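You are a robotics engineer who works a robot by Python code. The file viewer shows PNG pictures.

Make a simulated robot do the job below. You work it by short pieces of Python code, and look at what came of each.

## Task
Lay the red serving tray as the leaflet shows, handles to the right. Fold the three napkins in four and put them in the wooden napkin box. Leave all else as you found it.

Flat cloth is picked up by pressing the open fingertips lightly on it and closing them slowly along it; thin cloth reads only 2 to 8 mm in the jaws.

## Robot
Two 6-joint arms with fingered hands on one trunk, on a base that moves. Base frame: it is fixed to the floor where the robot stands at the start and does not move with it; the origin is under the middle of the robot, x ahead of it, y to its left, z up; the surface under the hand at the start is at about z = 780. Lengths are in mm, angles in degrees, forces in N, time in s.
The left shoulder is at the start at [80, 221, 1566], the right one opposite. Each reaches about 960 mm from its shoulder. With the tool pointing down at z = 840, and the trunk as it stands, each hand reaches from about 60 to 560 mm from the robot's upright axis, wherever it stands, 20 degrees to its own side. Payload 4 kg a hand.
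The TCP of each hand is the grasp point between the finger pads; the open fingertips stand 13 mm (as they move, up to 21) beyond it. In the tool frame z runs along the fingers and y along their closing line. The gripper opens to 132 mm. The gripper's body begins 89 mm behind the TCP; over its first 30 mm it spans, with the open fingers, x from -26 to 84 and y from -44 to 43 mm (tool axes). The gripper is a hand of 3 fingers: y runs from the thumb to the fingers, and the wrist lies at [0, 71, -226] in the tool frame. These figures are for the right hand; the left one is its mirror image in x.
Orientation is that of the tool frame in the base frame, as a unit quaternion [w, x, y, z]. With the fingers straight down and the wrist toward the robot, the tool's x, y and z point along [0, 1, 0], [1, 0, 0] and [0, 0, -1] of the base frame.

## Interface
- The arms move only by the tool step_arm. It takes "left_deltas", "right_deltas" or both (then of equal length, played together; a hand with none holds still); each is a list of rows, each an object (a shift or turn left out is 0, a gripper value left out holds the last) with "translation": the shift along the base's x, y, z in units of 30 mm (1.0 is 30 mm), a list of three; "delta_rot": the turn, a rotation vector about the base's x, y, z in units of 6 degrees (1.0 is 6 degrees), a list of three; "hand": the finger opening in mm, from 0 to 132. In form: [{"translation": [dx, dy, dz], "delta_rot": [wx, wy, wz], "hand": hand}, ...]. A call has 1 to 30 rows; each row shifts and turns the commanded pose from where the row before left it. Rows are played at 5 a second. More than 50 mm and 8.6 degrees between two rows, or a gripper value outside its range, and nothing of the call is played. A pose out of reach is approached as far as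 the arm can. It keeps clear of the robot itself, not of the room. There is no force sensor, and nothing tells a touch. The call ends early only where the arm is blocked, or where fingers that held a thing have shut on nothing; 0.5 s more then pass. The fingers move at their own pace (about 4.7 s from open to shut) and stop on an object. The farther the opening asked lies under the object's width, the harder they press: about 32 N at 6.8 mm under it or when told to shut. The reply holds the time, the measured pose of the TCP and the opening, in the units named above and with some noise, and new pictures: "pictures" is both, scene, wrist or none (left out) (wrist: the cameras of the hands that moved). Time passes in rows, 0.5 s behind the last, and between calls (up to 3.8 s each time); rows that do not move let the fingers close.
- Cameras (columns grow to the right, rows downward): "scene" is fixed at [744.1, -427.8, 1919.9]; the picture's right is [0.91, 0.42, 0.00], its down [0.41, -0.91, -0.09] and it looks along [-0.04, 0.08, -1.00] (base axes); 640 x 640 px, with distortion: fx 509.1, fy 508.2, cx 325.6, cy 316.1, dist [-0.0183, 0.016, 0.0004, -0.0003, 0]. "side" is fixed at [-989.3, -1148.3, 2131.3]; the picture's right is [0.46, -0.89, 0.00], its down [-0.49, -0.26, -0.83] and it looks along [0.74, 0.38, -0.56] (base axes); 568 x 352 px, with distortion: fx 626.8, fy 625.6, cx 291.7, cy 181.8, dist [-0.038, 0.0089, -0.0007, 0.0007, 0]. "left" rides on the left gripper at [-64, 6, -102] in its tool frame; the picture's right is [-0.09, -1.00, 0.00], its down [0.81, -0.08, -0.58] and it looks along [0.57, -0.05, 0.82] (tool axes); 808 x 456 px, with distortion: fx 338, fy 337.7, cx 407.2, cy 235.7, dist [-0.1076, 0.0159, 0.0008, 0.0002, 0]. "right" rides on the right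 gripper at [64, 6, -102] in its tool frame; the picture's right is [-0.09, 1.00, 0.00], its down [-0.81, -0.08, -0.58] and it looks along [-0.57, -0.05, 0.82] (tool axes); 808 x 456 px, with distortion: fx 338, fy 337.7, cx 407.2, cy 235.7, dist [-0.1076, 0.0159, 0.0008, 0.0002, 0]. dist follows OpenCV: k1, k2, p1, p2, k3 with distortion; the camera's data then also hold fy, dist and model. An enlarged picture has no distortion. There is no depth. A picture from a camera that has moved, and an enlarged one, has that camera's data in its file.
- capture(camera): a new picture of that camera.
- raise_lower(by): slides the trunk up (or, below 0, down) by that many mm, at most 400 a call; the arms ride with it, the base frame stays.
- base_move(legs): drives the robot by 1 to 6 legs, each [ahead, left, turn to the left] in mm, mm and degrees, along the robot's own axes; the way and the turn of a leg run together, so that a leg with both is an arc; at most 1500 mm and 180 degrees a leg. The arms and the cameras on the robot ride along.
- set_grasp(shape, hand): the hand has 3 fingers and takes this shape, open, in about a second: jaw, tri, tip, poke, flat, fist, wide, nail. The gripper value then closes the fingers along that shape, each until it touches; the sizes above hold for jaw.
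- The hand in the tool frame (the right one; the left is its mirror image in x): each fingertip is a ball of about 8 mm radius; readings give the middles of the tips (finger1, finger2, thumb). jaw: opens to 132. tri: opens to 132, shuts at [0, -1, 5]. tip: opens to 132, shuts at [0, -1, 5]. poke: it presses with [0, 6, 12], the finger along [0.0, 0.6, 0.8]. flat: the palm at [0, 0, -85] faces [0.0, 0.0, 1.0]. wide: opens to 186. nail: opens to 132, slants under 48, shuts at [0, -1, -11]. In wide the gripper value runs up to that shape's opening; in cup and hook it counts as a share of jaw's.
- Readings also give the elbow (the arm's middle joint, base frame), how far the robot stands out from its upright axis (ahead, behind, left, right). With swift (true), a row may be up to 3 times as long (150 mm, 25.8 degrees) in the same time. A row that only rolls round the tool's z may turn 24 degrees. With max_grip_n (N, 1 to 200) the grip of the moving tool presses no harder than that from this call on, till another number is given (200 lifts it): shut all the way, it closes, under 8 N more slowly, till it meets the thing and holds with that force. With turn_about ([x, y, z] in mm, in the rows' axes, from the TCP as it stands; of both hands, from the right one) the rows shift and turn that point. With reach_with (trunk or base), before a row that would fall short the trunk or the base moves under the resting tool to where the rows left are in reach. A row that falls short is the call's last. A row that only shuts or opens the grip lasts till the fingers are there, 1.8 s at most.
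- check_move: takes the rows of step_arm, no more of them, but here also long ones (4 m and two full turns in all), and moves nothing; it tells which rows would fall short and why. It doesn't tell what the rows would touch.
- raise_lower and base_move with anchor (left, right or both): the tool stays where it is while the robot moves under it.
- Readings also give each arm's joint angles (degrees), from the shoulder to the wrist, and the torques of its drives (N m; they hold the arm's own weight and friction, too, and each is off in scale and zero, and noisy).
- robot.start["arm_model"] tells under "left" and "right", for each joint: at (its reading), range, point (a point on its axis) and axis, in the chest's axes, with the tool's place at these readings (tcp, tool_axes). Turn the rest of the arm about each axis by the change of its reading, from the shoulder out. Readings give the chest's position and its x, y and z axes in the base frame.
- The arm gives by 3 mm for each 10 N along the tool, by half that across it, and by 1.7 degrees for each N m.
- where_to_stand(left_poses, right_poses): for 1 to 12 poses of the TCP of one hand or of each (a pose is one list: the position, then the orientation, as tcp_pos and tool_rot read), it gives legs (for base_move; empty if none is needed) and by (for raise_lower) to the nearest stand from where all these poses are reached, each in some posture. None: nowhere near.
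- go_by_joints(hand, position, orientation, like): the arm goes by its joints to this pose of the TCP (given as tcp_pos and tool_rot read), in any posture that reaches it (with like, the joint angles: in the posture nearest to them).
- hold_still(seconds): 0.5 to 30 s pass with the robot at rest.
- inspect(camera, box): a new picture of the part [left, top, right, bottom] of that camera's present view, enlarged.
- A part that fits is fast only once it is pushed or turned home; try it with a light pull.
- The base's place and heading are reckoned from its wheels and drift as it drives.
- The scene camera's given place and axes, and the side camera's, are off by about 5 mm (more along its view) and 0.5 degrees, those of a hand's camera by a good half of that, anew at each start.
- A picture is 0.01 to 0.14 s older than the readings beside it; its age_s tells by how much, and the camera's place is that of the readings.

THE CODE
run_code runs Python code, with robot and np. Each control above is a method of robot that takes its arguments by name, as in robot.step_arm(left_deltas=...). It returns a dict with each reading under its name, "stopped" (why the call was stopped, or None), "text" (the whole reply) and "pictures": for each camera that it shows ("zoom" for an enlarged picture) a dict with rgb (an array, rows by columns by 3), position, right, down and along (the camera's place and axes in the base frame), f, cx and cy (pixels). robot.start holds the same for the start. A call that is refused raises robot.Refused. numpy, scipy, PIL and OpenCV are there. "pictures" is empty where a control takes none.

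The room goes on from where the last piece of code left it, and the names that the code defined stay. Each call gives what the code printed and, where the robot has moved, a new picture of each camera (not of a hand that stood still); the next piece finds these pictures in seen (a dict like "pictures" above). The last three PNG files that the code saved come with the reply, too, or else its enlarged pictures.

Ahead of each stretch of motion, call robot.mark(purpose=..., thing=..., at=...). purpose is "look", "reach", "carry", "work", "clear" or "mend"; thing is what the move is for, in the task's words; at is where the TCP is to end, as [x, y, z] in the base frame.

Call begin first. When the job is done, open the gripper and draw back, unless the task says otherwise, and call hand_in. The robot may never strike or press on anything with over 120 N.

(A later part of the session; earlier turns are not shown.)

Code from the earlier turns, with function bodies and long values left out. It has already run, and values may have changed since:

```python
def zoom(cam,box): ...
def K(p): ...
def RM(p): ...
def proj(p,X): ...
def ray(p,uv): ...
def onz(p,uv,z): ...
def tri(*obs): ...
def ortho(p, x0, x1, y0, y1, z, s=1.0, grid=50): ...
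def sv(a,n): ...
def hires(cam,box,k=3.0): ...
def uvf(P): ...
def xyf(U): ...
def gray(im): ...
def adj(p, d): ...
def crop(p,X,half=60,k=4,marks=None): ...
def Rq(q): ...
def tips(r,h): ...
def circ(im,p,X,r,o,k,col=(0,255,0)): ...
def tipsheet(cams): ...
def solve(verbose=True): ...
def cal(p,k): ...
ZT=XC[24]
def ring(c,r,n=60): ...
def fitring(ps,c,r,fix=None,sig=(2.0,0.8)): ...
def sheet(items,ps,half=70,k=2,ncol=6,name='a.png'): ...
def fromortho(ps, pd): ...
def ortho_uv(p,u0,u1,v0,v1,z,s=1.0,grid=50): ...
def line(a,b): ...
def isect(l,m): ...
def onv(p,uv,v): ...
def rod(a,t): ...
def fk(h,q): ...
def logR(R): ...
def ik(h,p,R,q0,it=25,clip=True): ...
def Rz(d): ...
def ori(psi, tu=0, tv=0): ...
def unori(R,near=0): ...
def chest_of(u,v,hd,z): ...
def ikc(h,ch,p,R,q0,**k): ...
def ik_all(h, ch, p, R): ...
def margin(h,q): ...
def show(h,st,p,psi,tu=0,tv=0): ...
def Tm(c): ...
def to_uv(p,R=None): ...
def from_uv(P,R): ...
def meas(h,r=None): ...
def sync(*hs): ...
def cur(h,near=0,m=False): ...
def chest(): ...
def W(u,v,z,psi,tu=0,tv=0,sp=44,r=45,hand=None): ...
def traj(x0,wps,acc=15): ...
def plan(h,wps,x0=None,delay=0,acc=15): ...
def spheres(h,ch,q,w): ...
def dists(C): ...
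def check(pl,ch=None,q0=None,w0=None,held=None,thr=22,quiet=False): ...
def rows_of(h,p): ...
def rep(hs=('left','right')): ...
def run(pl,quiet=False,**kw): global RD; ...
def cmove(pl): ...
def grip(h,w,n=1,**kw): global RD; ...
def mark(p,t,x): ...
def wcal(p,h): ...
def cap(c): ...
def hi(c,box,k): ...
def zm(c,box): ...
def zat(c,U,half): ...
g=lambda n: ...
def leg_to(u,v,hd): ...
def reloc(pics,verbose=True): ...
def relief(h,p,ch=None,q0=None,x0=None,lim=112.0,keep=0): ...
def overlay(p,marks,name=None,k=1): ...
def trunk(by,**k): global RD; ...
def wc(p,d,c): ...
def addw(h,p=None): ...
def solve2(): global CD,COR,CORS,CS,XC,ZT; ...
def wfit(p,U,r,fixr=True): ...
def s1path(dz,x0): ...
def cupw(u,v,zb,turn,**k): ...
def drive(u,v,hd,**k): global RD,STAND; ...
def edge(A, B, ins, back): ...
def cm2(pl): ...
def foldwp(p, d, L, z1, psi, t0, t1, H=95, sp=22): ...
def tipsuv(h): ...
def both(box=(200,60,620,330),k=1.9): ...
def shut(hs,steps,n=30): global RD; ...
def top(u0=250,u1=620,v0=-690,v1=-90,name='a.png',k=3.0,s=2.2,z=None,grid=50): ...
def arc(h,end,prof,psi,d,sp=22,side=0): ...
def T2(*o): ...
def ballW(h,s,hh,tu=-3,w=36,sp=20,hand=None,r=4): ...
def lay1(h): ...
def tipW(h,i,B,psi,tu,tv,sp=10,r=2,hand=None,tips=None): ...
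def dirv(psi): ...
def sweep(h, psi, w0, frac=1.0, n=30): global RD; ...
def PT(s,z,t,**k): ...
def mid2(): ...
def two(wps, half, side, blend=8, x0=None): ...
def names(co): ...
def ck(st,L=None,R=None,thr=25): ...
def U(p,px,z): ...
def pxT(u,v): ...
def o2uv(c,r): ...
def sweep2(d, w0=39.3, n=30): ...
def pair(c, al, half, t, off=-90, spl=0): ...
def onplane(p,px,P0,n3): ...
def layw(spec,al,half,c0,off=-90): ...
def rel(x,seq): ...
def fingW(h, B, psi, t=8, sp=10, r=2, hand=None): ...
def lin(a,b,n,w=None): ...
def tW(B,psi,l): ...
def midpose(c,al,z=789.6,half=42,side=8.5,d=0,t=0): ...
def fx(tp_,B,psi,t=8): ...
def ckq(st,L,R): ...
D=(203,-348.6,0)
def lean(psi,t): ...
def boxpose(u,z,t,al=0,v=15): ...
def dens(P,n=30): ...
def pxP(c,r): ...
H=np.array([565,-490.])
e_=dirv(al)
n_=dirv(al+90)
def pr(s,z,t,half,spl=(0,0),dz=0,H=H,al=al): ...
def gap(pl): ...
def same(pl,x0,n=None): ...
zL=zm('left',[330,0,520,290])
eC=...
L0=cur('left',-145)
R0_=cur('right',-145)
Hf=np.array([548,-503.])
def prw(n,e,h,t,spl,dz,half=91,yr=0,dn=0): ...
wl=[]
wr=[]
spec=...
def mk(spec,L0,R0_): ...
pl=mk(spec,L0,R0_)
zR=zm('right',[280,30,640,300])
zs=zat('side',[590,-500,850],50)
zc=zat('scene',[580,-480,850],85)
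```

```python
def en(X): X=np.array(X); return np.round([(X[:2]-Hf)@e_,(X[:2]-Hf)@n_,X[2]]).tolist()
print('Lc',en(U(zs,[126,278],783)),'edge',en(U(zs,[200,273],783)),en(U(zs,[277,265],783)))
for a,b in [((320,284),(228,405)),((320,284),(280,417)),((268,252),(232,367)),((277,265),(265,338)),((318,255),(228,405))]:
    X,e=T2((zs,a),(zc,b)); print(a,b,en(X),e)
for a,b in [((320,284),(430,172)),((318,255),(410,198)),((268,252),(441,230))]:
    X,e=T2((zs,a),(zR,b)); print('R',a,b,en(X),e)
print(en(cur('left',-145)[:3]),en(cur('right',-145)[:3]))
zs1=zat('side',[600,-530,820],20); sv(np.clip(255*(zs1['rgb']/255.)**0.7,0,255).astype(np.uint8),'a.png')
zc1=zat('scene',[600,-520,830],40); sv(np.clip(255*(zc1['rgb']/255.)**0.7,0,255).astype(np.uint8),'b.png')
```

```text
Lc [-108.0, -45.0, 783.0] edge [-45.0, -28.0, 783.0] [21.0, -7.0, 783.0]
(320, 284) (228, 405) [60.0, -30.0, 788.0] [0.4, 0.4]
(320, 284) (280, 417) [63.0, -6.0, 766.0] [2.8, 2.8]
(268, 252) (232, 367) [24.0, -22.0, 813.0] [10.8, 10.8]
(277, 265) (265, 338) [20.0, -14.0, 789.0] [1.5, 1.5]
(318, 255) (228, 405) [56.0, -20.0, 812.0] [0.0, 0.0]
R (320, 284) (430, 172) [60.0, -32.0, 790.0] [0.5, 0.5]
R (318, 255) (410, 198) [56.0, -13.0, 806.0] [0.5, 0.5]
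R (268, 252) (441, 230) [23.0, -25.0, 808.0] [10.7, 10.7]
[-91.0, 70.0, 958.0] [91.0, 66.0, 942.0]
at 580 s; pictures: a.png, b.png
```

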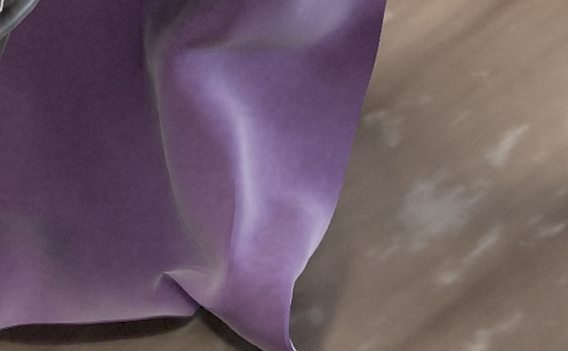

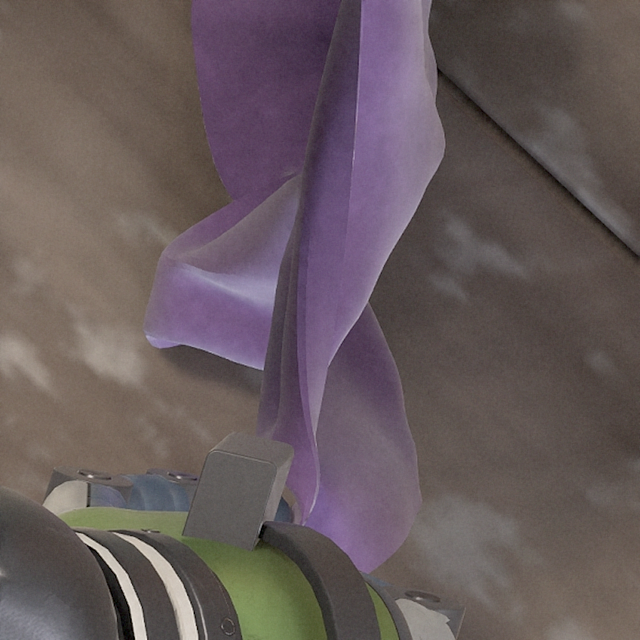

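```python
L0=cur('left',-145); R0_=cur('right',-145)
l,r=prw(150,-6,166,18,(6,1),-3,91,-4,0); r[4:]=-n_*34
pl=same({'left':plan('left',[W(*l,sp=12,r=2)],x0=L0),'right':plan('right',[W(*r,sp=14,r=2)],x0=R0_)},{'left':L0,'right':R0_})
check(pl); print(gap(pl))
mark('work','purple napkin',r[:3])
run(pl)
zR=zm('right',[280,30,640,300]); sv(zR['rgb'],'a.png')
zs=zat('side',[600,-490,830],45); sv(np.clip(255*(zs['rgb']/255.)**0.7,0,255).astype(np.uint8),'b.png')
zc=zat('scene',[600,-470,830],85); sv(zc['rgb'],'c.png')
```

```text
left rows 10 ik err 0.0 margin 19 @0 [-44, -3, 113, -24, -96, -104] max step 2 end [-30, 1, 107, -18, -94, -116]
right rows 10 ik err 0.0 margin 10 @9 [-14, 21, 79, 0, -93, 162] max step 4 end [-14, 21, 79, 0, -93, 162]
  near: {} arms (49, 'wrist', 'fore', 8)
[182, 182, 182, 182, 182, 182, 182, 182, 182, 182]
left [ 614.3 -337.5  951.6 -145.   -11.4  -14.9] off [-1.  -0.   0.6  0.  -0.1  0.3] w 0.0 q [-31, 0, 108, -18, -94, -116]
right [ 718.7 -485.5  946.9 -149.3  -27.5  -19.3] off [-0.9  1.1  1.9 -0.3  0.3  0.2] w 1.9 q [-14, 20, 81, 0, -94, 163]
t 582.1 chest z 1489.1 stopped None
at 583 s; pictures: scene, right, left, side, a.png, b.png, c.png
```

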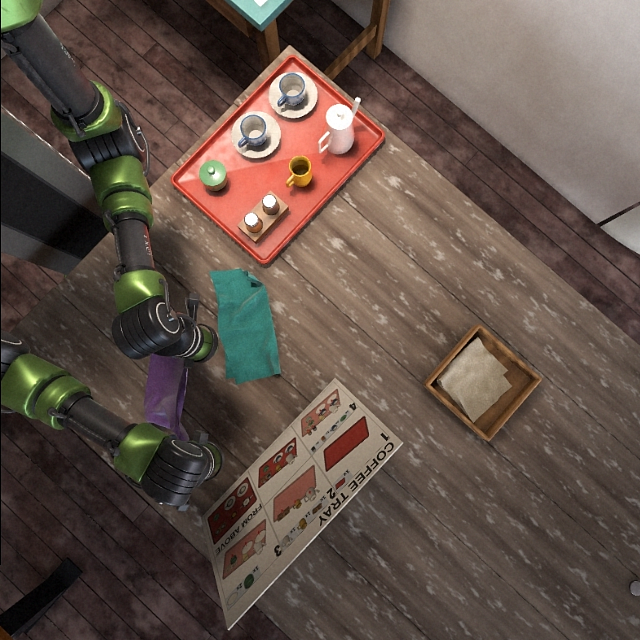

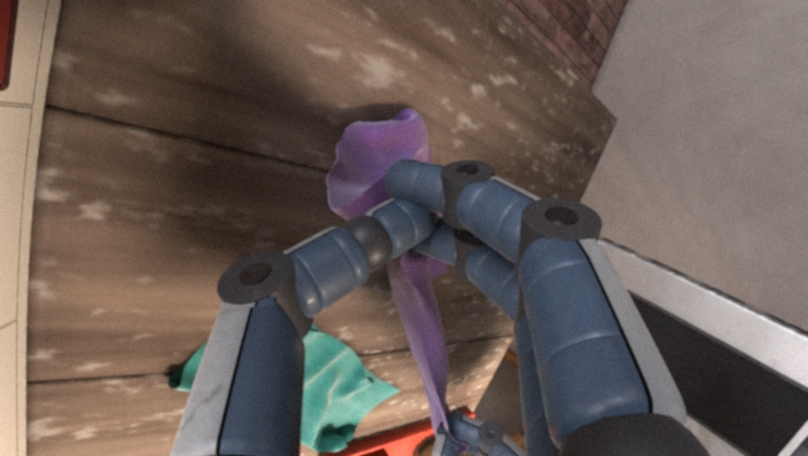

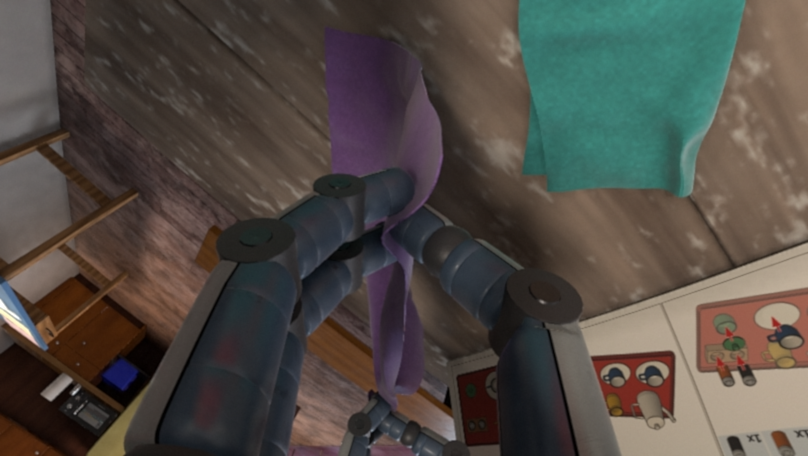

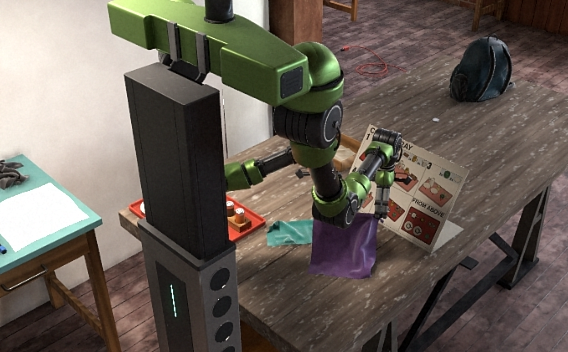

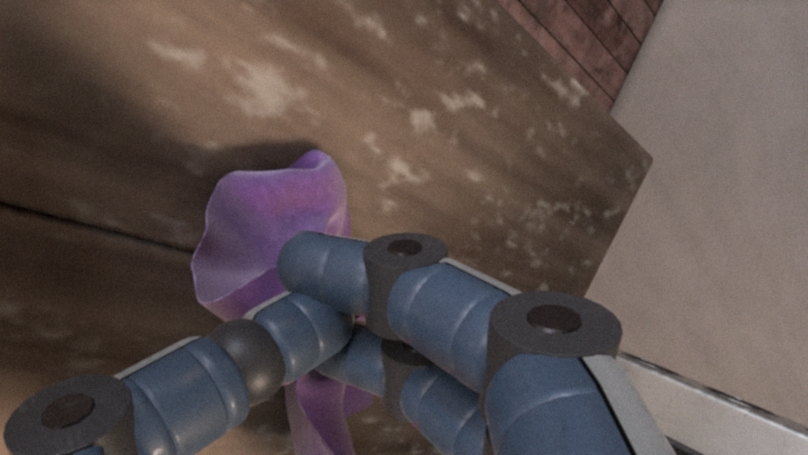

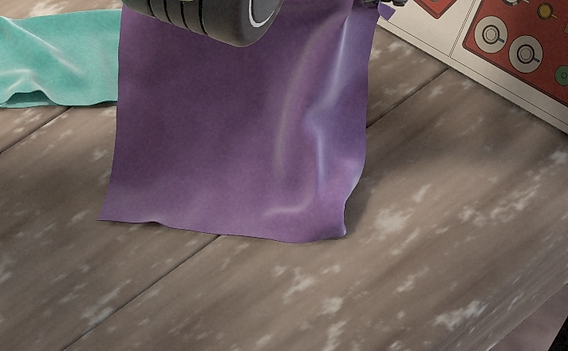

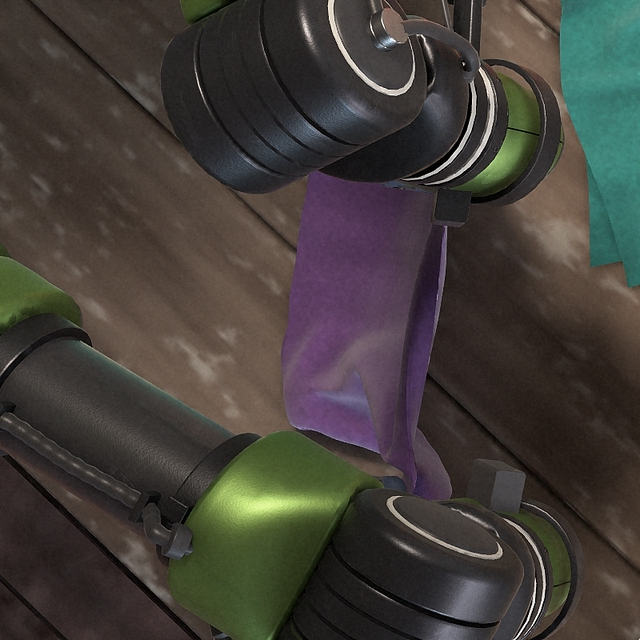

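```python
print('Lc',en(U(zs,[97,220],783)),'edge',en(U(zs,[220,235],783)),en(U(zs,[290,243],783)),'R',en(U(zs,[345,237],784)))
zs1=zat('side',U(zs,[345,215],800),12); sv(np.clip(255*(zs1['rgb']/255.)**0.7,0,255).astype(np.uint8),'a.png')
zR=zm('right',[315,85,455,185]); sv(zR['rgb'],'b.png')
zc1=zat('scene',U(zs,[345,215],800),28); sv(np.clip(255*(zc1['rgb']/255.)**0.7,0,255).astype(np.uint8),'c.png')
```

```text
Lc [-131.0, 24.0, 783.0] edge [-30.0, 23.0, 783.0] [27.0, 23.0, 783.0] R [70.0, 36.0, 784.0]
at 584 s; pictures: a.png, b.png, c.png
```

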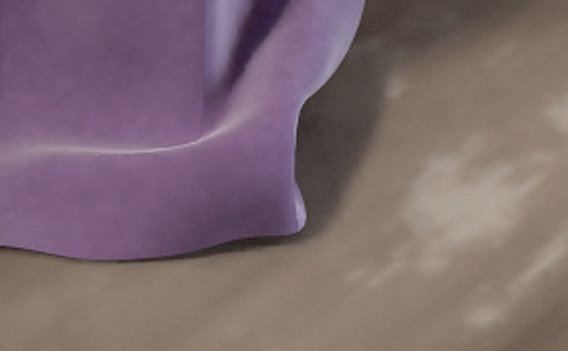

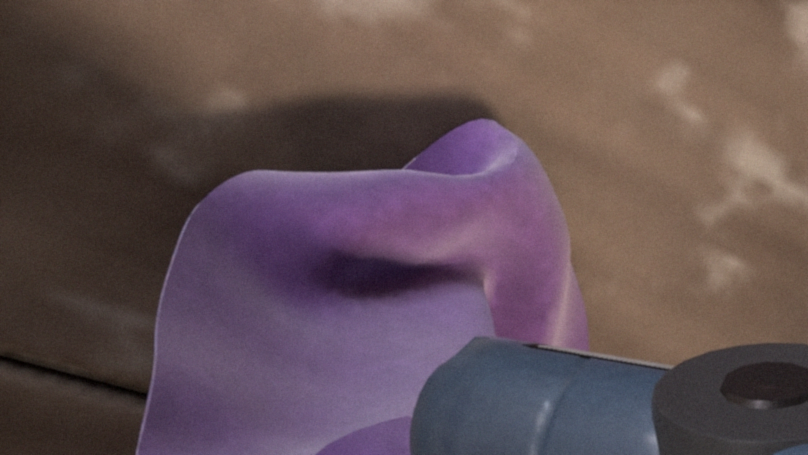

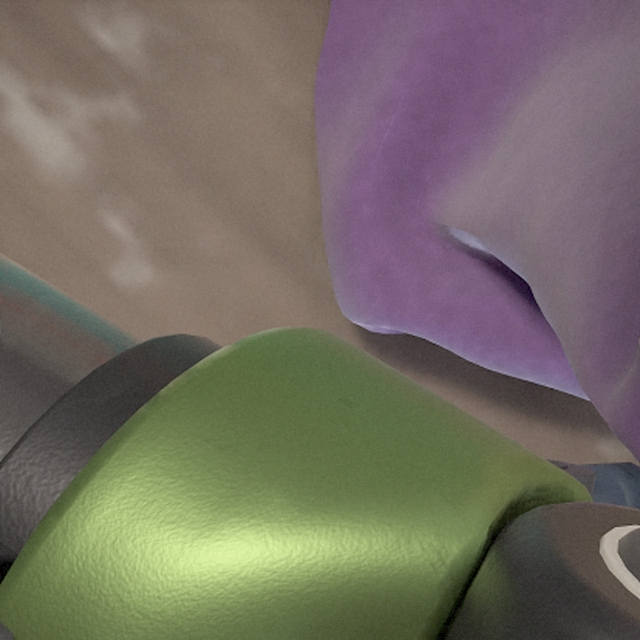

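```python
def pose2(n,e,h,tl,tr,spl,dz,half=91,yr=0,dn=0):
    l,r=prw(n,e,h,0,spl,dz,half,yr,dn); l[4:]+=-n_*tl; r[4:]+=-n_*tr; return l,r
for a in [(125,-25,250,6,25,(12,2),-8),(125,-25,250,6,32,(12,2),-8),(60,-25,170,-4,5,(10,0),-8),(-20,-25,90,-8,0,(10,-3),-6),(-100,-25,22,-10,0,(10,-4),-4,91,0,18),(-100,-25,22,-5,8,(10,-4),-4,91,0,18),(-100,-25,22,0,10,(14,-6),-4,91,0,18),(15,-35,8,0,0,(0,0),0,98)]:
    print(a,ckq((*D,1489),*pose2(*a)))
```

```text
(125, -25, 250, 6, 25, (12, 2), -8) L[-40, -6, 129, -30, -101, -112] m14 R[-14, 13, 105, 4, -103, 160] m11 {} arms (76, 'wrist', 'fore', 0)
(125, -25, 250, 6, 32, (12, 2), -8) L[-40, -6, 129, -30, -101, -112] m14 R[-15, 16, 99, 1, -107, 160] m7 {} arms (75, 'wrist', 'fore', 0)
(60, -25, 170, -4, 5, (10, 0), -8) L[-60, -10, 117, -45, -98, -92] m17 R[-3, -10, 116, 18, -77, 148] m23 {} arms (56, 'wrist', 'fore', 0)
(-20, -25, 90, -8, 0, (10, -3), -6) L[-76, -8, 100, -48, -100, -71] m14 R[12, -21, 112, 33, -66, 127] m35 {} arms (16, 'wrist', 'fore', 0)
(-100, -25, 22, -10, 0, (10, -4), -4, 91, 0, 18) L[-89, 0, 79, -46, -102, -53] m13 R[26, -24, 102, 40, -65, 108] m41 {'l:table': (9, 'tip', 0), 'r:table': (4, 'tip', 0)} arms (-32, 'wrist', 'fore', 0)
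(-100, -25, 22, -5, 8, (10, -4), -4, 91, 0, 18) L[-87, -2, 83, -42, -99, -55] m16 R[18, -22, 102, 30, -66, 119] m43 {'l:table': (10, 'tip', 0), 'r:table': (5, 'tip', 0)} arms (-22, 'wrist', 'fore', 0)
(-100, -25, 22, 0, 10, (14, -6), -4, 91, 0, 18) L[-85, -5, 87, -40, -93, -53] m21 R[18, -20, 101, 29, -69, 121] m45 {'l:table': (10, 'tip', 0), 'r:table': (4, 'tip', 0)} arms (-1, 'wrist', 'fore', 0)
(15, -35, 8, 0, 0, (0, 0), 0, 98) L[-64, -5, 85, -39, -88, -76] m26 R[4, -17, 95, 32, -50, 126] m45 {'l:table': (-4, 'tip', 0), 'r:table': (-4, 'tip', 0)} arms (34, 'wrist', 'fore', 0)
at 584 s; pictures: none, as the robot has not moved
```

```python
al=-85; e_=dirv(al); n_=dirv(al+90); Hf=np.array([482,-526.])
def pose3(n,e,h,tl,tr,spl,dz,half=91,yl=0,yr=0,dn=0):
    c=Hf+e_*e+n_*n
    l=np.r_[c-e_*half,782+h-dz,al-90+yl,-n_*tl+e_*spl[0]]; r=np.r_[c+e_*half+n_*dn,782+h+dz,al-90+yr,-n_*tr+e_*spl[1]]
    return l,r
for a in [(255,0,250,6,25,(6,0),-8,91,0,10),(255,0,250,0,10,(6,0),-8,91,0,10),(150,0,150,-8,0,(0,0),-8,91,0,10),(70,0,75,-15,0,(0,0),-6,91,0,10,6),(0,0,22,-20,-5,(0,0),-4,91,0,10,18),(110,0,8,0,0,(0,0),0,98,0,5)]:
    print(a,ckq((*D,1489),*pose3(*a)))
```

```text
(255, 0, 250, 6, 25, (6, 0), -8, 91, 0, 10) L[-34, 19, 98, -17, -87, -143] m28 R[4, 21, 93, 9, -101, 165] m7 {} arms (89, 'wrist', 'wrist', 0)
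(255, 0, 250, 0, 10, (6, 0), -8, 91, 0, 10) L[-36, 16, 101, -21, -83, -141] m31 R[5, 12, 106, 12, -90, 163] m8 {} arms (78, 'wrist', 'wrist', 0)
(150, 0, 150, -8, 0, (0, 0), -8, 91, 0, 10) L[-52, 1, 101, -40, -76, -123] m39 R[11, -13, 115, 18, -66, 152] m19 {} arms (53, 'wrist', 'wrist', 0)
(70, 0, 75, -15, 0, (0, 0), -6, 91, 0, 10, 6) L[-67, -6, 93, -54, -74, -99] m40 R[16, -24, 111, 24, -54, 141] m31 {} arms (41, 'wrist', 'fore', 0)
(0, 0, 22, -20, -5, (0, 0), -4, 91, 0, 10, 18) L[-81, -6, 82, -61, -80, -80] m25 R[26, -32, 105, 41, -44, 116] m34 {'l:table': (10, 'tip', 0), 'r:table': (4, 'tip', 0)} arms (27, 'wrist', 'fore', 0)
(110, 0, 8, 0, 0, (0, 0), 0, 98, 0, 5) L[-52, 2, 78, -38, -61, -109] m53 R[13, -17, 96, 22, -43, 146] m26 {'l:table': (-4, 'tip', 0), 'r:table': (-4, 'tip', 0)} arms (58, 'wrist', 'wrist', 0)
at 584 s; pictures: none, as the robot has not moved
```

```python
L0=cur('left',-145); R0_=cur('right',-145)
l2,r2=pose3(255,0,250,2,20,(6,0),-8,91,0,10)
l1=L0+(l2-L0)*0.25; r1=R0_+(r2-R0_)*0.25; l1[2]=1030; r1[2]=1016
pl=same({'left':plan('left',[W(*l1,sp=14,r=20),W(*l2,sp=14,r=2)],x0=L0),'right':plan('right',[W(*r1,sp=14,r=20),W(*r2,sp=14,r=2)],x0=R0_)},{'left':L0,'right':R0_})
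check(pl,thr=50); print(gap(pl))
mark('mend','purple napkin',r2[:3])
run(pl)
zR=zm('right',[250,30,520,230]); sv(zR['rgb'],'a.png')
zs=zat('side',[735,-505,900],55); sv(np.clip(255*(zs['rgb']/255.)**0.7,0,255).astype(np.uint8),'b.png')
zc=zat('scene',[735,-505,880],85); sv(zc['rgb'],'c.png')
```

```text
left rows 17 ik err 0.0 margin 16 @5 [-32, 7, 112, -19, -99, -124] max step 2 end [-35, 18, 99, -20, -84, -142]
right rows 17 ik err 0.0 margin 8 @16 [5, 19, 97, 10, -97, 164] max step 2 end [5, 19, 97, 10, -97, 164]
  near: {} arms (50, 'wrist', 'fore', 0)
[181, 180, 179, 178, 177, 176, 174, 173, 173, 174, 175, 176, 177, 179, 181, 181, 182]
STOPPED clock: 587.0
left_tcp_pos: [543.6, -565.0, 1035.1]
left_tool_rot: [0.098, 0.708, -0.699, -0.002]
left_width: 0.0
left_shape: jaw
left_fingertips: [[-11.6, 4.1, 6.1], [11.9, 4.5, 6.3], [-0.2, -4.0, 3.9]]
left_joint angles: [-33.9, 11.7, 0.0, 108.3, -20.0, -93.3, -132.2]
left_joint torques: [0.83, 11.6, -0.54, 6.84, -0.47, 0.31, -0.12]
left_elbow: [300.1, -291.0, 1130.0]
right_tcp_pos: [546.5, -739.5, 1020.1]
right_tool_rot: [0.159, 0.721, -0.659, -0.146]
right_width: 1.2
right_shape: jaw
right_fingertips: [[11.8, 5.9, 5.1], [-11.6, 6.1, 4.9], [-0.8, -6.1, 1.6]]
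right_joint angles: [-3.4, 18.7, 0.0, 96.3, 4.7, -100.5, 163.5]
right_joint torques: [-0.13, 13.93, -0.08, 8.44, -0.04, 0.26, -0.08]
right_elbow: [257.0, -663.0, 1146.0]
left joints allow a turn about the tool's z of: [40.0, -40.0]
right joints allow a turn about the tool's z of: [10.0, -40.0]
trunk travel left (down, up): [-742.0,
left [ 681.5 -383.  1035.1 -162.8   -5.5   -9.8] off [0. 0. 0. 0. 0. 0.] w 0.0 q [-34, 12, 108, -20, -93, -132]
right [ 733.7 -549.5 1020.1 -158.4  -23.2   -9.1] off [0. 0. 0. 0. 0. 0.] w 1.2 q [-3, 19, 96, 5, -100, 164]
t 587.0 chest z 1489.1 stopped stopped in row 12 (right hand): the held thing left the tool; the commanded pose is now the measured one
Traceback (most recent call last):
  File "code225", line 7, in <module>
    run(pl)
    ~~~^^^^
RuntimeError: stopped
at 587 s; pictures: scene, right, left, side
```

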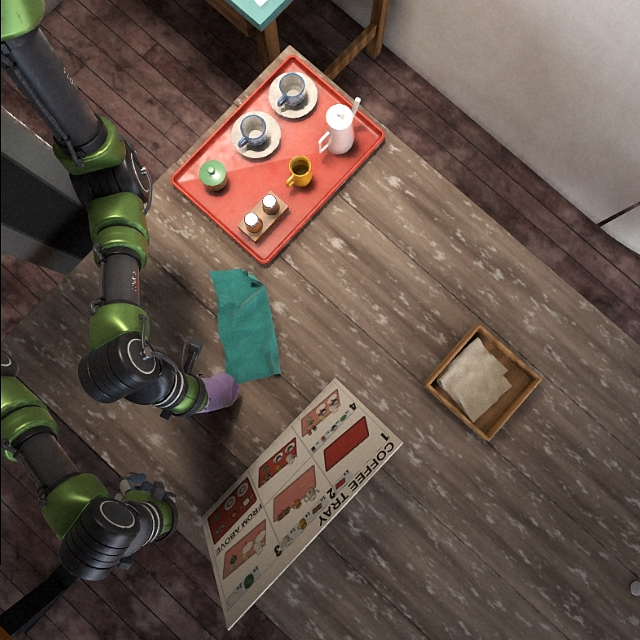

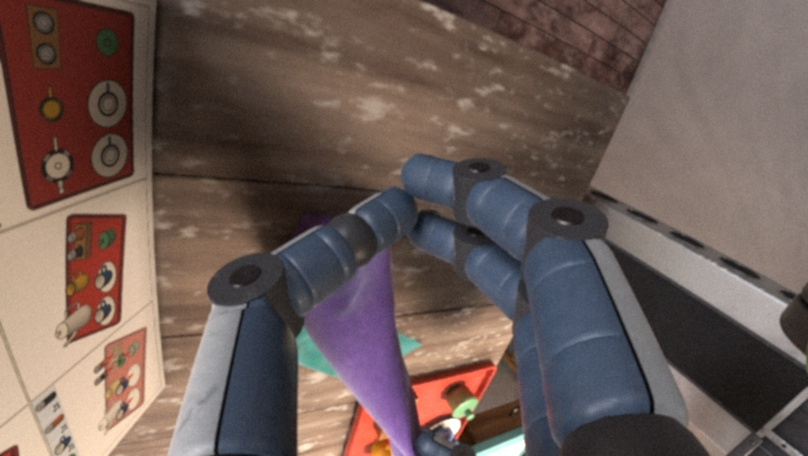

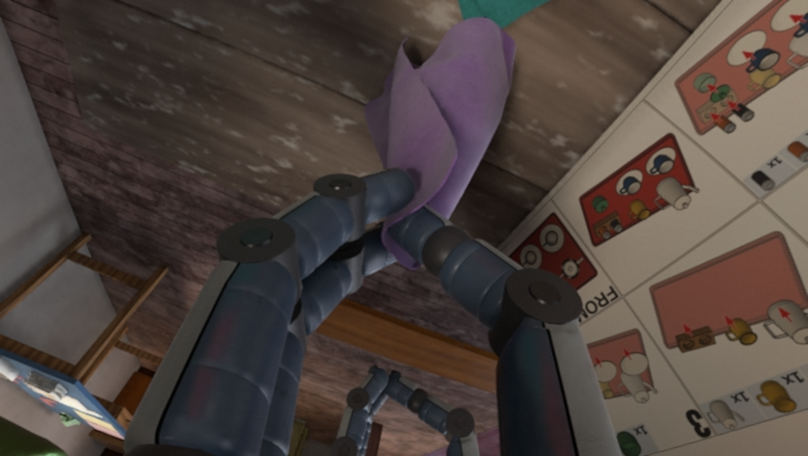

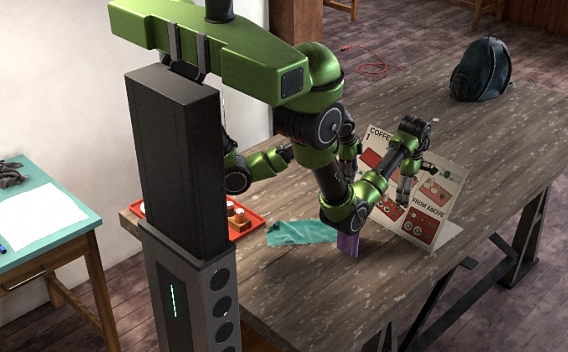

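```python
sync()
g=lambda a,k=0.7: np.clip(255*(a/255.)**k,0,255).astype(np.uint8)
zR=zm('right',[240,190,500,456]); sv(g(zR['rgb']),'a.png')
zs=zat('side',[690,-390,860],40); sv(g(zs['rgb']),'b.png')
zL=zm('left',[330,0,560,290]); sv(g(zL['rgb']),'c.png')
```

```text
at 590 s; pictures: a.png, b.png, c.png
```

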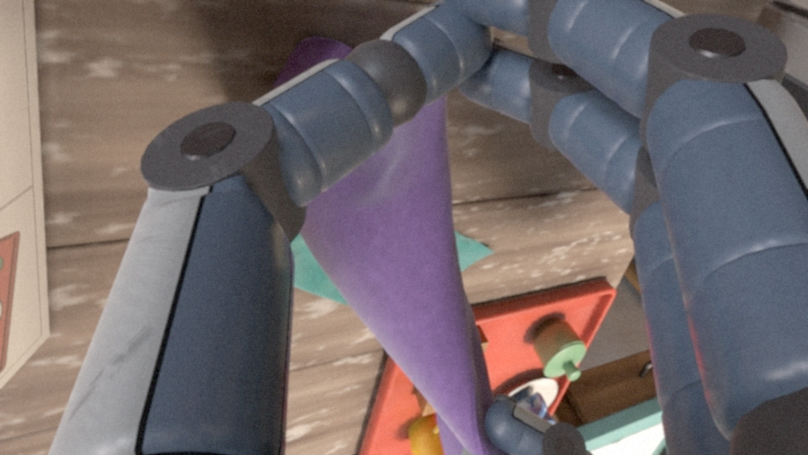

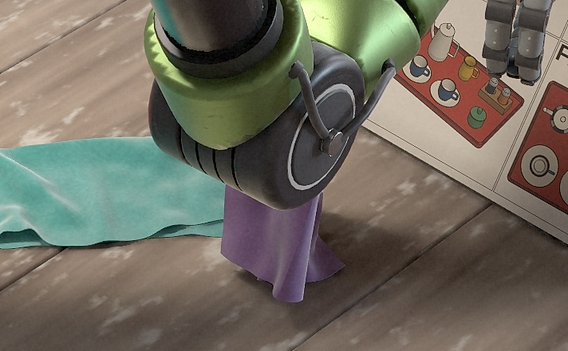

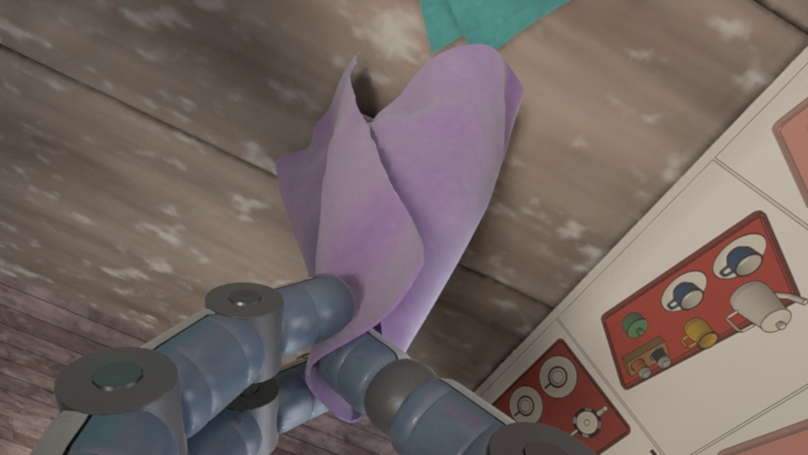

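```python
zc=zat('scene',[690,-390,860],45); sv(g(zc['rgb']),'a.png')
```

```text
at 590 s; pictures: a.png
```

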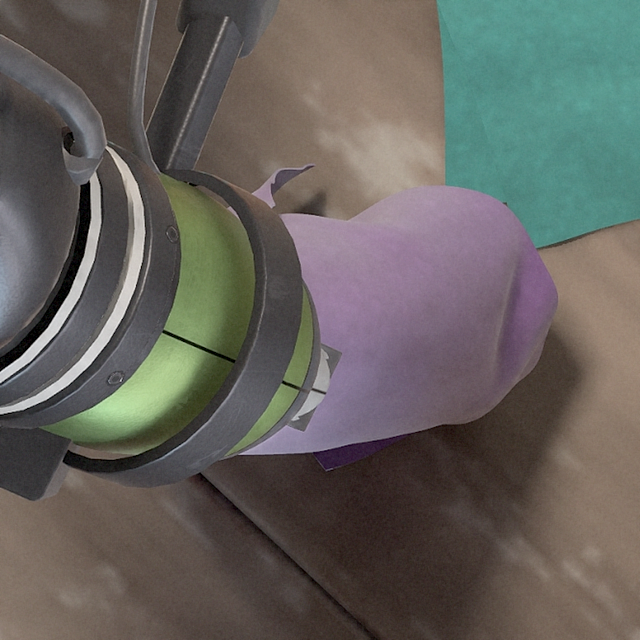

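```python
PtsL={'tip':(358,55),'l2':(277,162),'l3':(310,148),'curl':(372,120),'lobe1':(470,45),'lobe2':(522,90),'C':(423,255)}
PtsS={'s1':(221,252),'s2':(274,296),'s3':(302,301),'s4':(346,265),'s5':(304,282),'s6':(241,275),'s7':(225,205)}
PtsC={'c1':(315,165),'c2':(328,470),'c3':(557,295),'c4':(280,172),'c5':(505,203),'c6':(390,440)}
PtsR={'r1':(300,42),'r2':(345,45),'r3':(278,82),'r4':(300,240)}
cams={'L':(zL,PtsL),'S':(zs,PtsS),'C':(zc,PtsC),'R':(zR,PtsR)}
ks=list(cams)
for i in range(4):
  for j in range(i+1,4):
    for na,a in cams[ks[i]][1].items():
      for nb,b in cams[ks[j]][1].items():
        X,e=T2((cams[ks[i]][0],a),(cams[ks[j]][0],b))
        if max(e)<3 and 775<X[2]<1060: print(na,nb,X,e)
```

```text
tip s1 [ 647.5 -369.   799.1] [1.2, 1.2]
tip s7 [ 651.7 -363.4  838.5] [1.7, 1.7]
l2 s2 [ 623.5 -440.4  813. ] [1.2, 1.2]
l3 s2 [ 638.7 -429.1  797.1] [1.5, 1.5]
tip c1 [ 649.5 -365.8  815.6] [0.9, 0.9]
curl c4 [ 668.6 -348.8  970.2] [0.6, 0.6]
lobe1 c5 [ 701.2 -337.2  814.7] [2.0, 2.0]
lobe2 c3 [ 733.4 -343.1  833.4] [0.4, 0.4]
lobe2 r4 [ 722.6 -339.   873.1] [1.9, 1.9]
s1 c1 [ 647.2 -367.7  798.3] [0.0, 0.0]
s1 c4 [ 641.  -374.2  805.8] [1.2, 1.2]
s4 c2 [ 712.7 -436.3  786.6] [0.4, 0.4]
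s7 c1 [ 653.9 -362.4  836.9] [1.0, 1.0]
s7 c4 [ 647.9 -368.8  843.8] [0.2, 0.2]
s4 r1 [ 715.9 -432.8  784.1] [1.7, 1.7]
s5 r2 [ 682.2 -424.1  778.5] [2.8, 2.8]
c2 r1 [ 714.9 -434.6  791.2] [2.1, 2.1]
c6 r4 [ 733.8 -389.8  921.1] [0.6, 0.6]
at 590 s; pictures: none, as the robot has not moved
```

```python
L0=cur('left',-163); R0_=cur('right',-158)
pL_=plan('left',[W(612,-392,1030,-135,4,-8,sp=12,r=12),W(598,-450,975,-135,2,-4,sp=13,r=15),W(580,-545,880,-138,2,-6,sp=13,r=15),W(570,-600,822,-140,3,-8,sp=10,r=8),W(568,-612,806,-140,3,-8,sp=6,r=1)],x0=L0)
pR_=plan('right',[W(720,-700,990,-158,-8,-4,sp=20),W(660,-810,930,-158,0,0,sp=16,r=2,hand=30)],x0=R0_)
pl={'left':pL_,'right':pR_}; check(pl,thr=40); cm2(pl); print(len(pL_),len(pR_))
```

```text
left rows 42 ik err 0.0 margin 8 @13 [-47, 6, 112, -40, -107, -101] max step 4 end [-66, 37, 28, -40, -74, -57]
right rows 18 ik err 0.0 margin 10 @0 [-2, 19, 96, 5, -99, 162] max step 3 end [41, 6, 97, 35, -83, 119]
  near: {'l:table': (10, 'tip', 41)} arms (5, 'wrist', 'fore', 38)
every row is in reach
left fingertips at the last pose, as now bent (base frame): [[362.0, -744.0, 798.0], [371.0, -766.0, 802.0], [374.0, -752.0, 802.0]]
right fingertips at the last pose, as now bent (base frame): [[401.0, -980.0, 926.0], [399.0, -956.0, 926.0], [407.0, -968.0, 929.0]]
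42 18
at 590 s; pictures: scene, side
```

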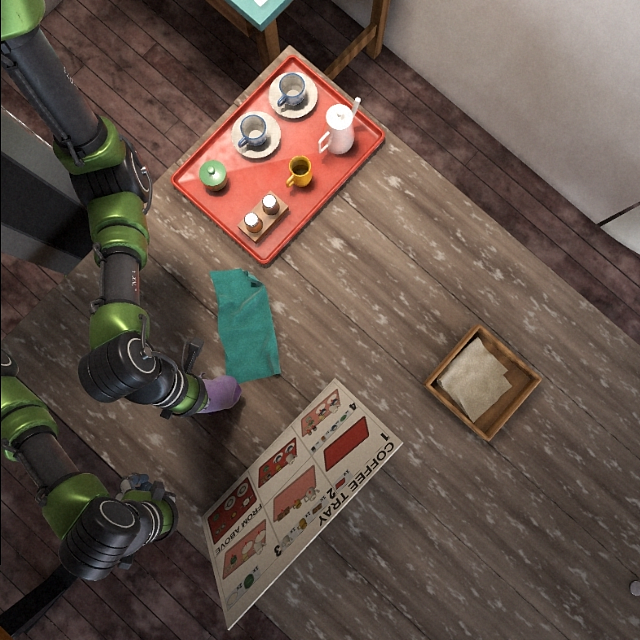

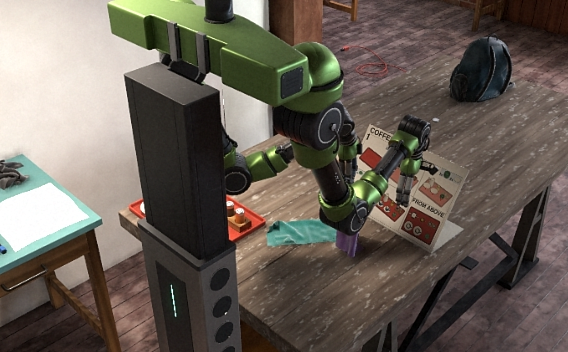

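```python
pL_=plan('left',[W(612,-392,1030,-135,4,-8,sp=14,r=12),W(598,-450,975,-135,3,-6,sp=15,r=15),W(582,-535,890,-138,5,-9,sp=15,r=2)],x0=L0)
pR_=plan('right',[W(720,-700,990,-158,-8,-4,sp=18),W(650,-840,930,-158,0,0,sp=14,r=2,hand=30)],x0=R0_)
pl={'left':pL_,'right':pR_}; check(pl,thr=40); print(len(pL_),len(pR_))
print(ckq((*D,1489),np.r_[568,-612,806,-140,8,-14],np.r_[650,-840,930,-158,0,0]))
mark('mend','purple napkin',pL_[-1][0][:3])
run(pl,max_grip_n=30)
zs=zat('side',[610,-460,820],40); sv(g(zs['rgb']),'b.png')
zL=zm('left',[300,0,660,290]); sv(g(zL['rgb']),'c.png')
zc=zat('scene',[610,-440,800],60); sv(g(zc['rgb']),'a.png')
```

```text
left rows 26 ik err 0.0 margin 8 @11 [-47, 6, 113, -39, -107, -102] max step 3 end [-61, 16, 76, -39, -92, -75]
right rows 22 ik err 0.0 margin 10 @0 [-2, 19, 96, 5, -99, 162] max step 3 end [44, 7, 94, 36, -84, 116]
  near: {} arms (49, 'wrist', 'elbow', 25)
26 22
L[-67, 27, 43, -42, -74, -54] m27 R[45, 7, 95, 36, -85, 116] m30 {'l:table': (8, 'tip', 0)} arms (25, 'wrist', 'fore', 0)
left [ 581.4 -534.6  890.4 -137.9    4.9   -8.8] off [-0.6  0.4  0.4  0.1 -0.1  0.2] w 0.0 q [-61, 15, 77, -39, -93, -75]
right [ 649.8 -839.7  929.7 -158.1   -0.1    0.3] off [-0.2  0.3 -0.3 -0.1 -0.1  0.3] w 29.8 q [44, 7, 95, 36, -85, 116]
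t 595.6 chest z 1489.1 stopped None
at 596 s; pictures: scene, right, left, side, b.png, c.png, a.png
```

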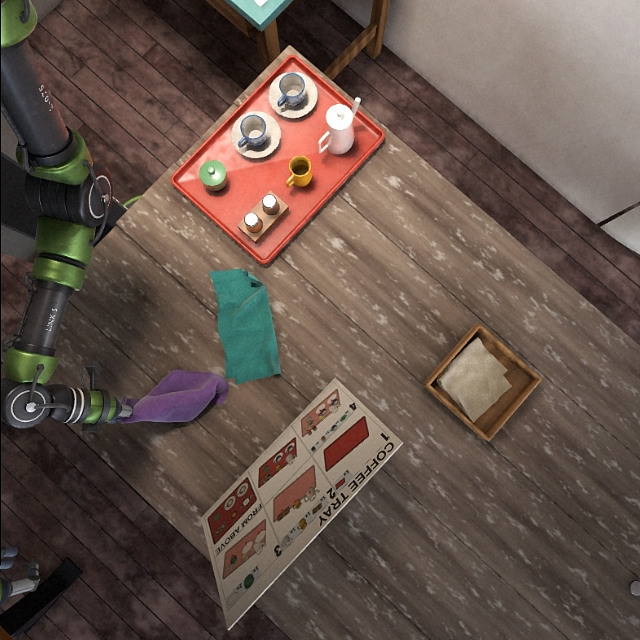

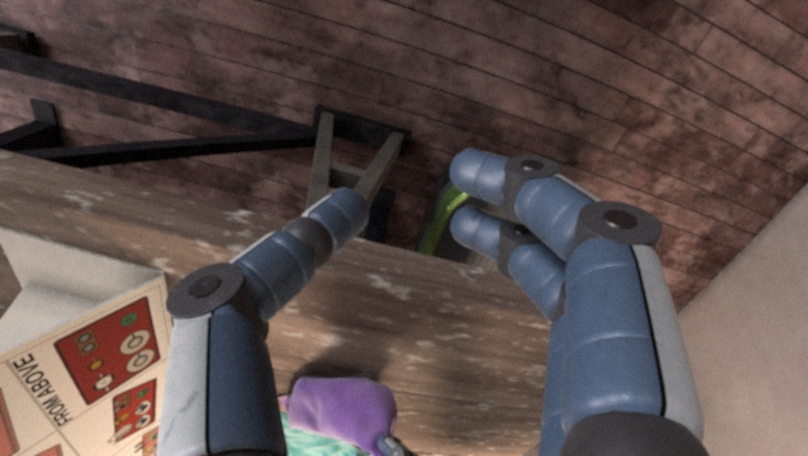

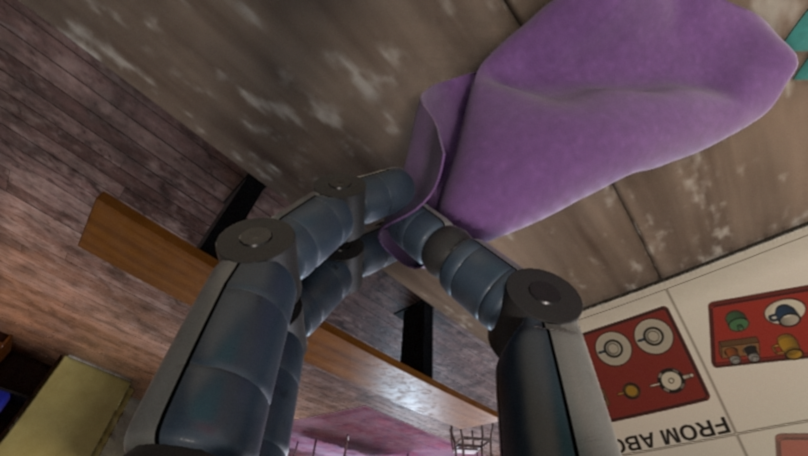

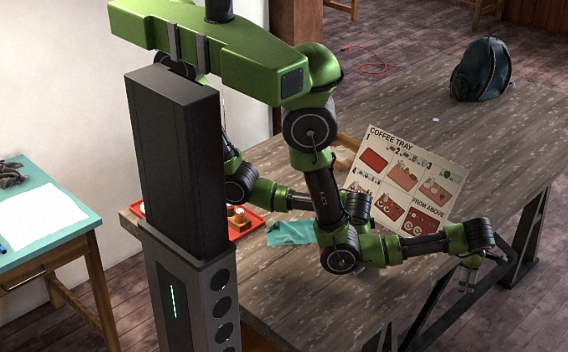

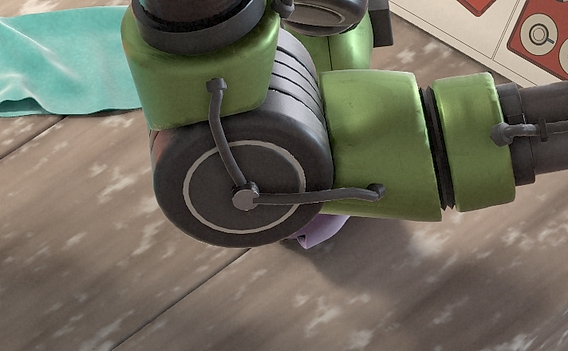

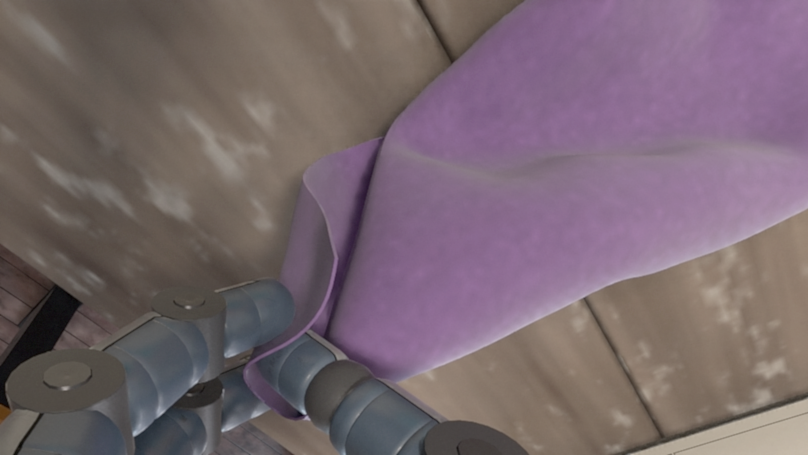

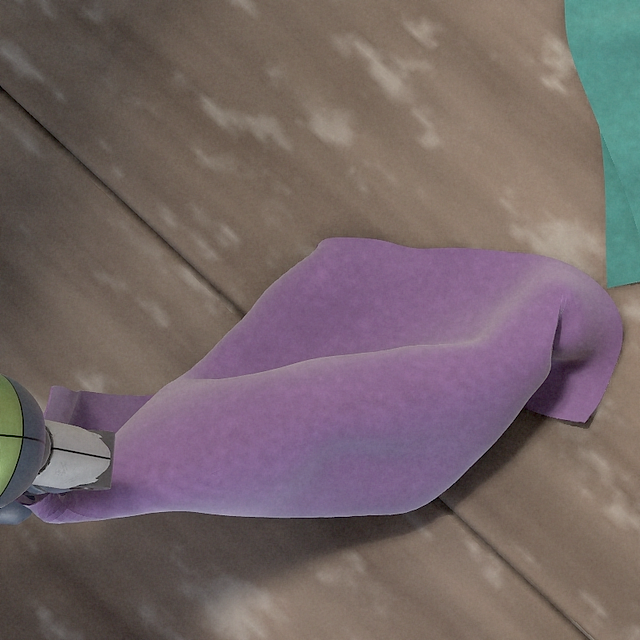

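```python
pc=top(520,760,-580,-320,'a.png',k=5.5,s=3.6,z=ZT+15)
zL=zm('left',[440,0,808,260]); sv(g(zL['rgb'],0.6),'b.png')
zR=zm('right',[260,355,430,456]); sv(g(zR['rgb'],0.8),'c.png')
```

```text
at 596 s; pictures: a.png, b.png, c.png
```

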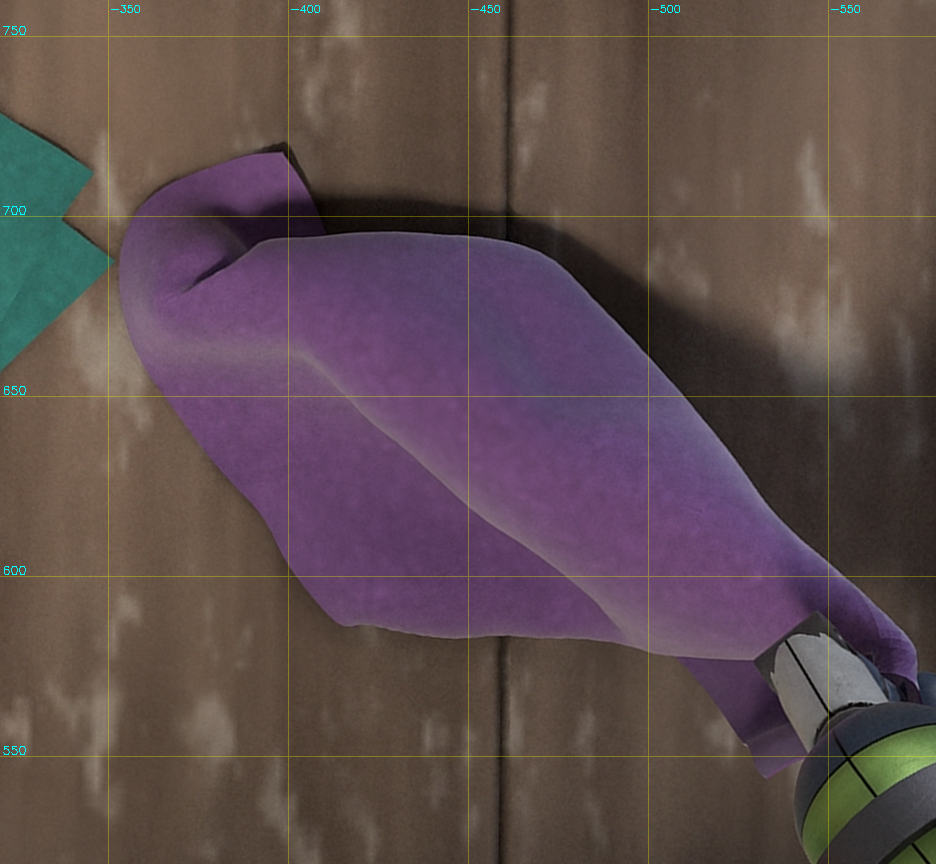

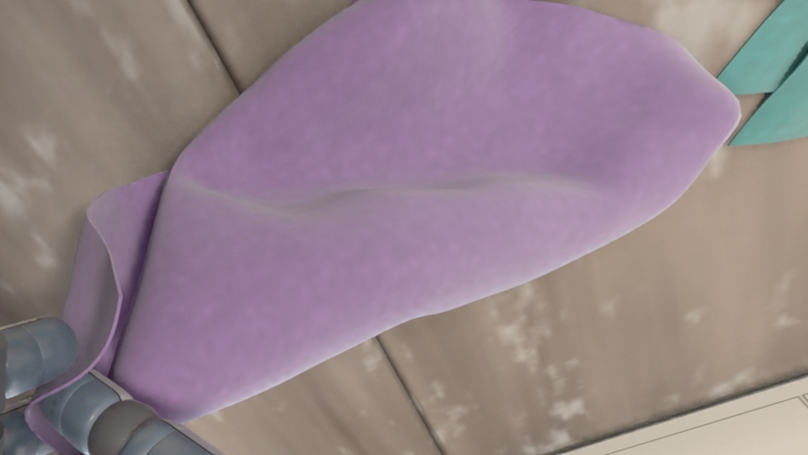

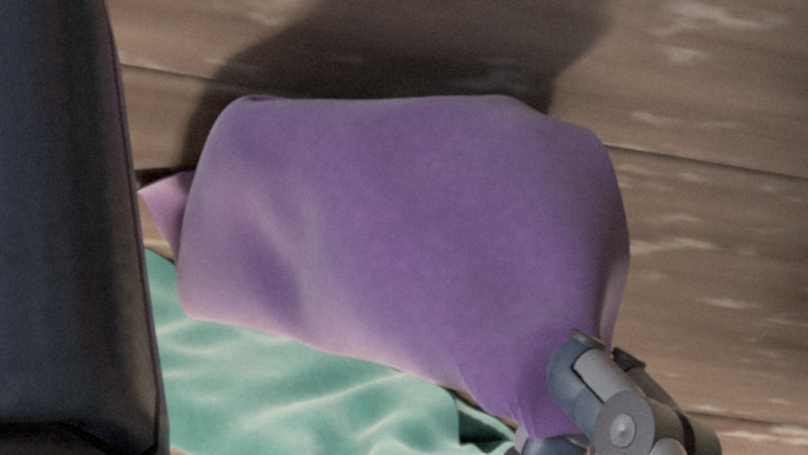

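```python
L0=cur('left',-138)
pL_=plan('left',[W(560,-585,845,-140,6,-11,sp=13,r=12),W(541,-618,810,-140,7,-13,sp=10,r=1)],x0=L0)
x=pL_[-1][0]
pL_+=[(x,14.),(x+[-1,-1,3,0,0,0],26.),(x+[-2,-2,14,0,0,0],30.),(x+[-2,0,32,0,0,0],30.)]
pL_+=plan('left',[W(545,-590,890,-136,6,-12,sp=20,r=20,hand=30),W(560,-450,905,-118,0,-14,sp=24,r=20),W(575,-385,885,-108,-4,-18,sp=16,r=2)],x0=pL_[-1][0])
R0_=cur('right',-158)
check({'left':pL_,'right':[(R0_,None)]},thr=30); print(len(pL_))
mark('mend','purple napkin',x[:3])
run({'left':pL_})
pc=top(490,760,-660,-320,'a.png',k=5,s=2.8,z=ZT+12)
zL=zm('left',[200,0,660,330]); sv(g(zL['rgb'],0.7),'b.png')
```

```text
left rows 31 ik err 0.0 margin 11 @25 [-52, 5, 95, -28, -104, -69] max step 6 end [-41, 1, 96, -21, -104, -71]
right rows 1 ik err 0.0 margin 31 @0 [44, 7, 94, 36, -84, 116] max step 1 end [44, 7, 94, 36, -84, 116]
  near: {'l:table': (12, 'tip', 11)} arms (-9, 'wrist', 'fore', 15)
31
left [ 574.5 -385.5  886.3 -108.2   -4.2  -17.8] off [-0.5 -0.5  1.3 -0.2 -0.2  0.2] w 29.8 q [-41, 0, 97, -21, -104, -71]
t 603.3 chest z 1489.1 stopped None
at 603 s; pictures: scene, left, side, a.png, b.png
```

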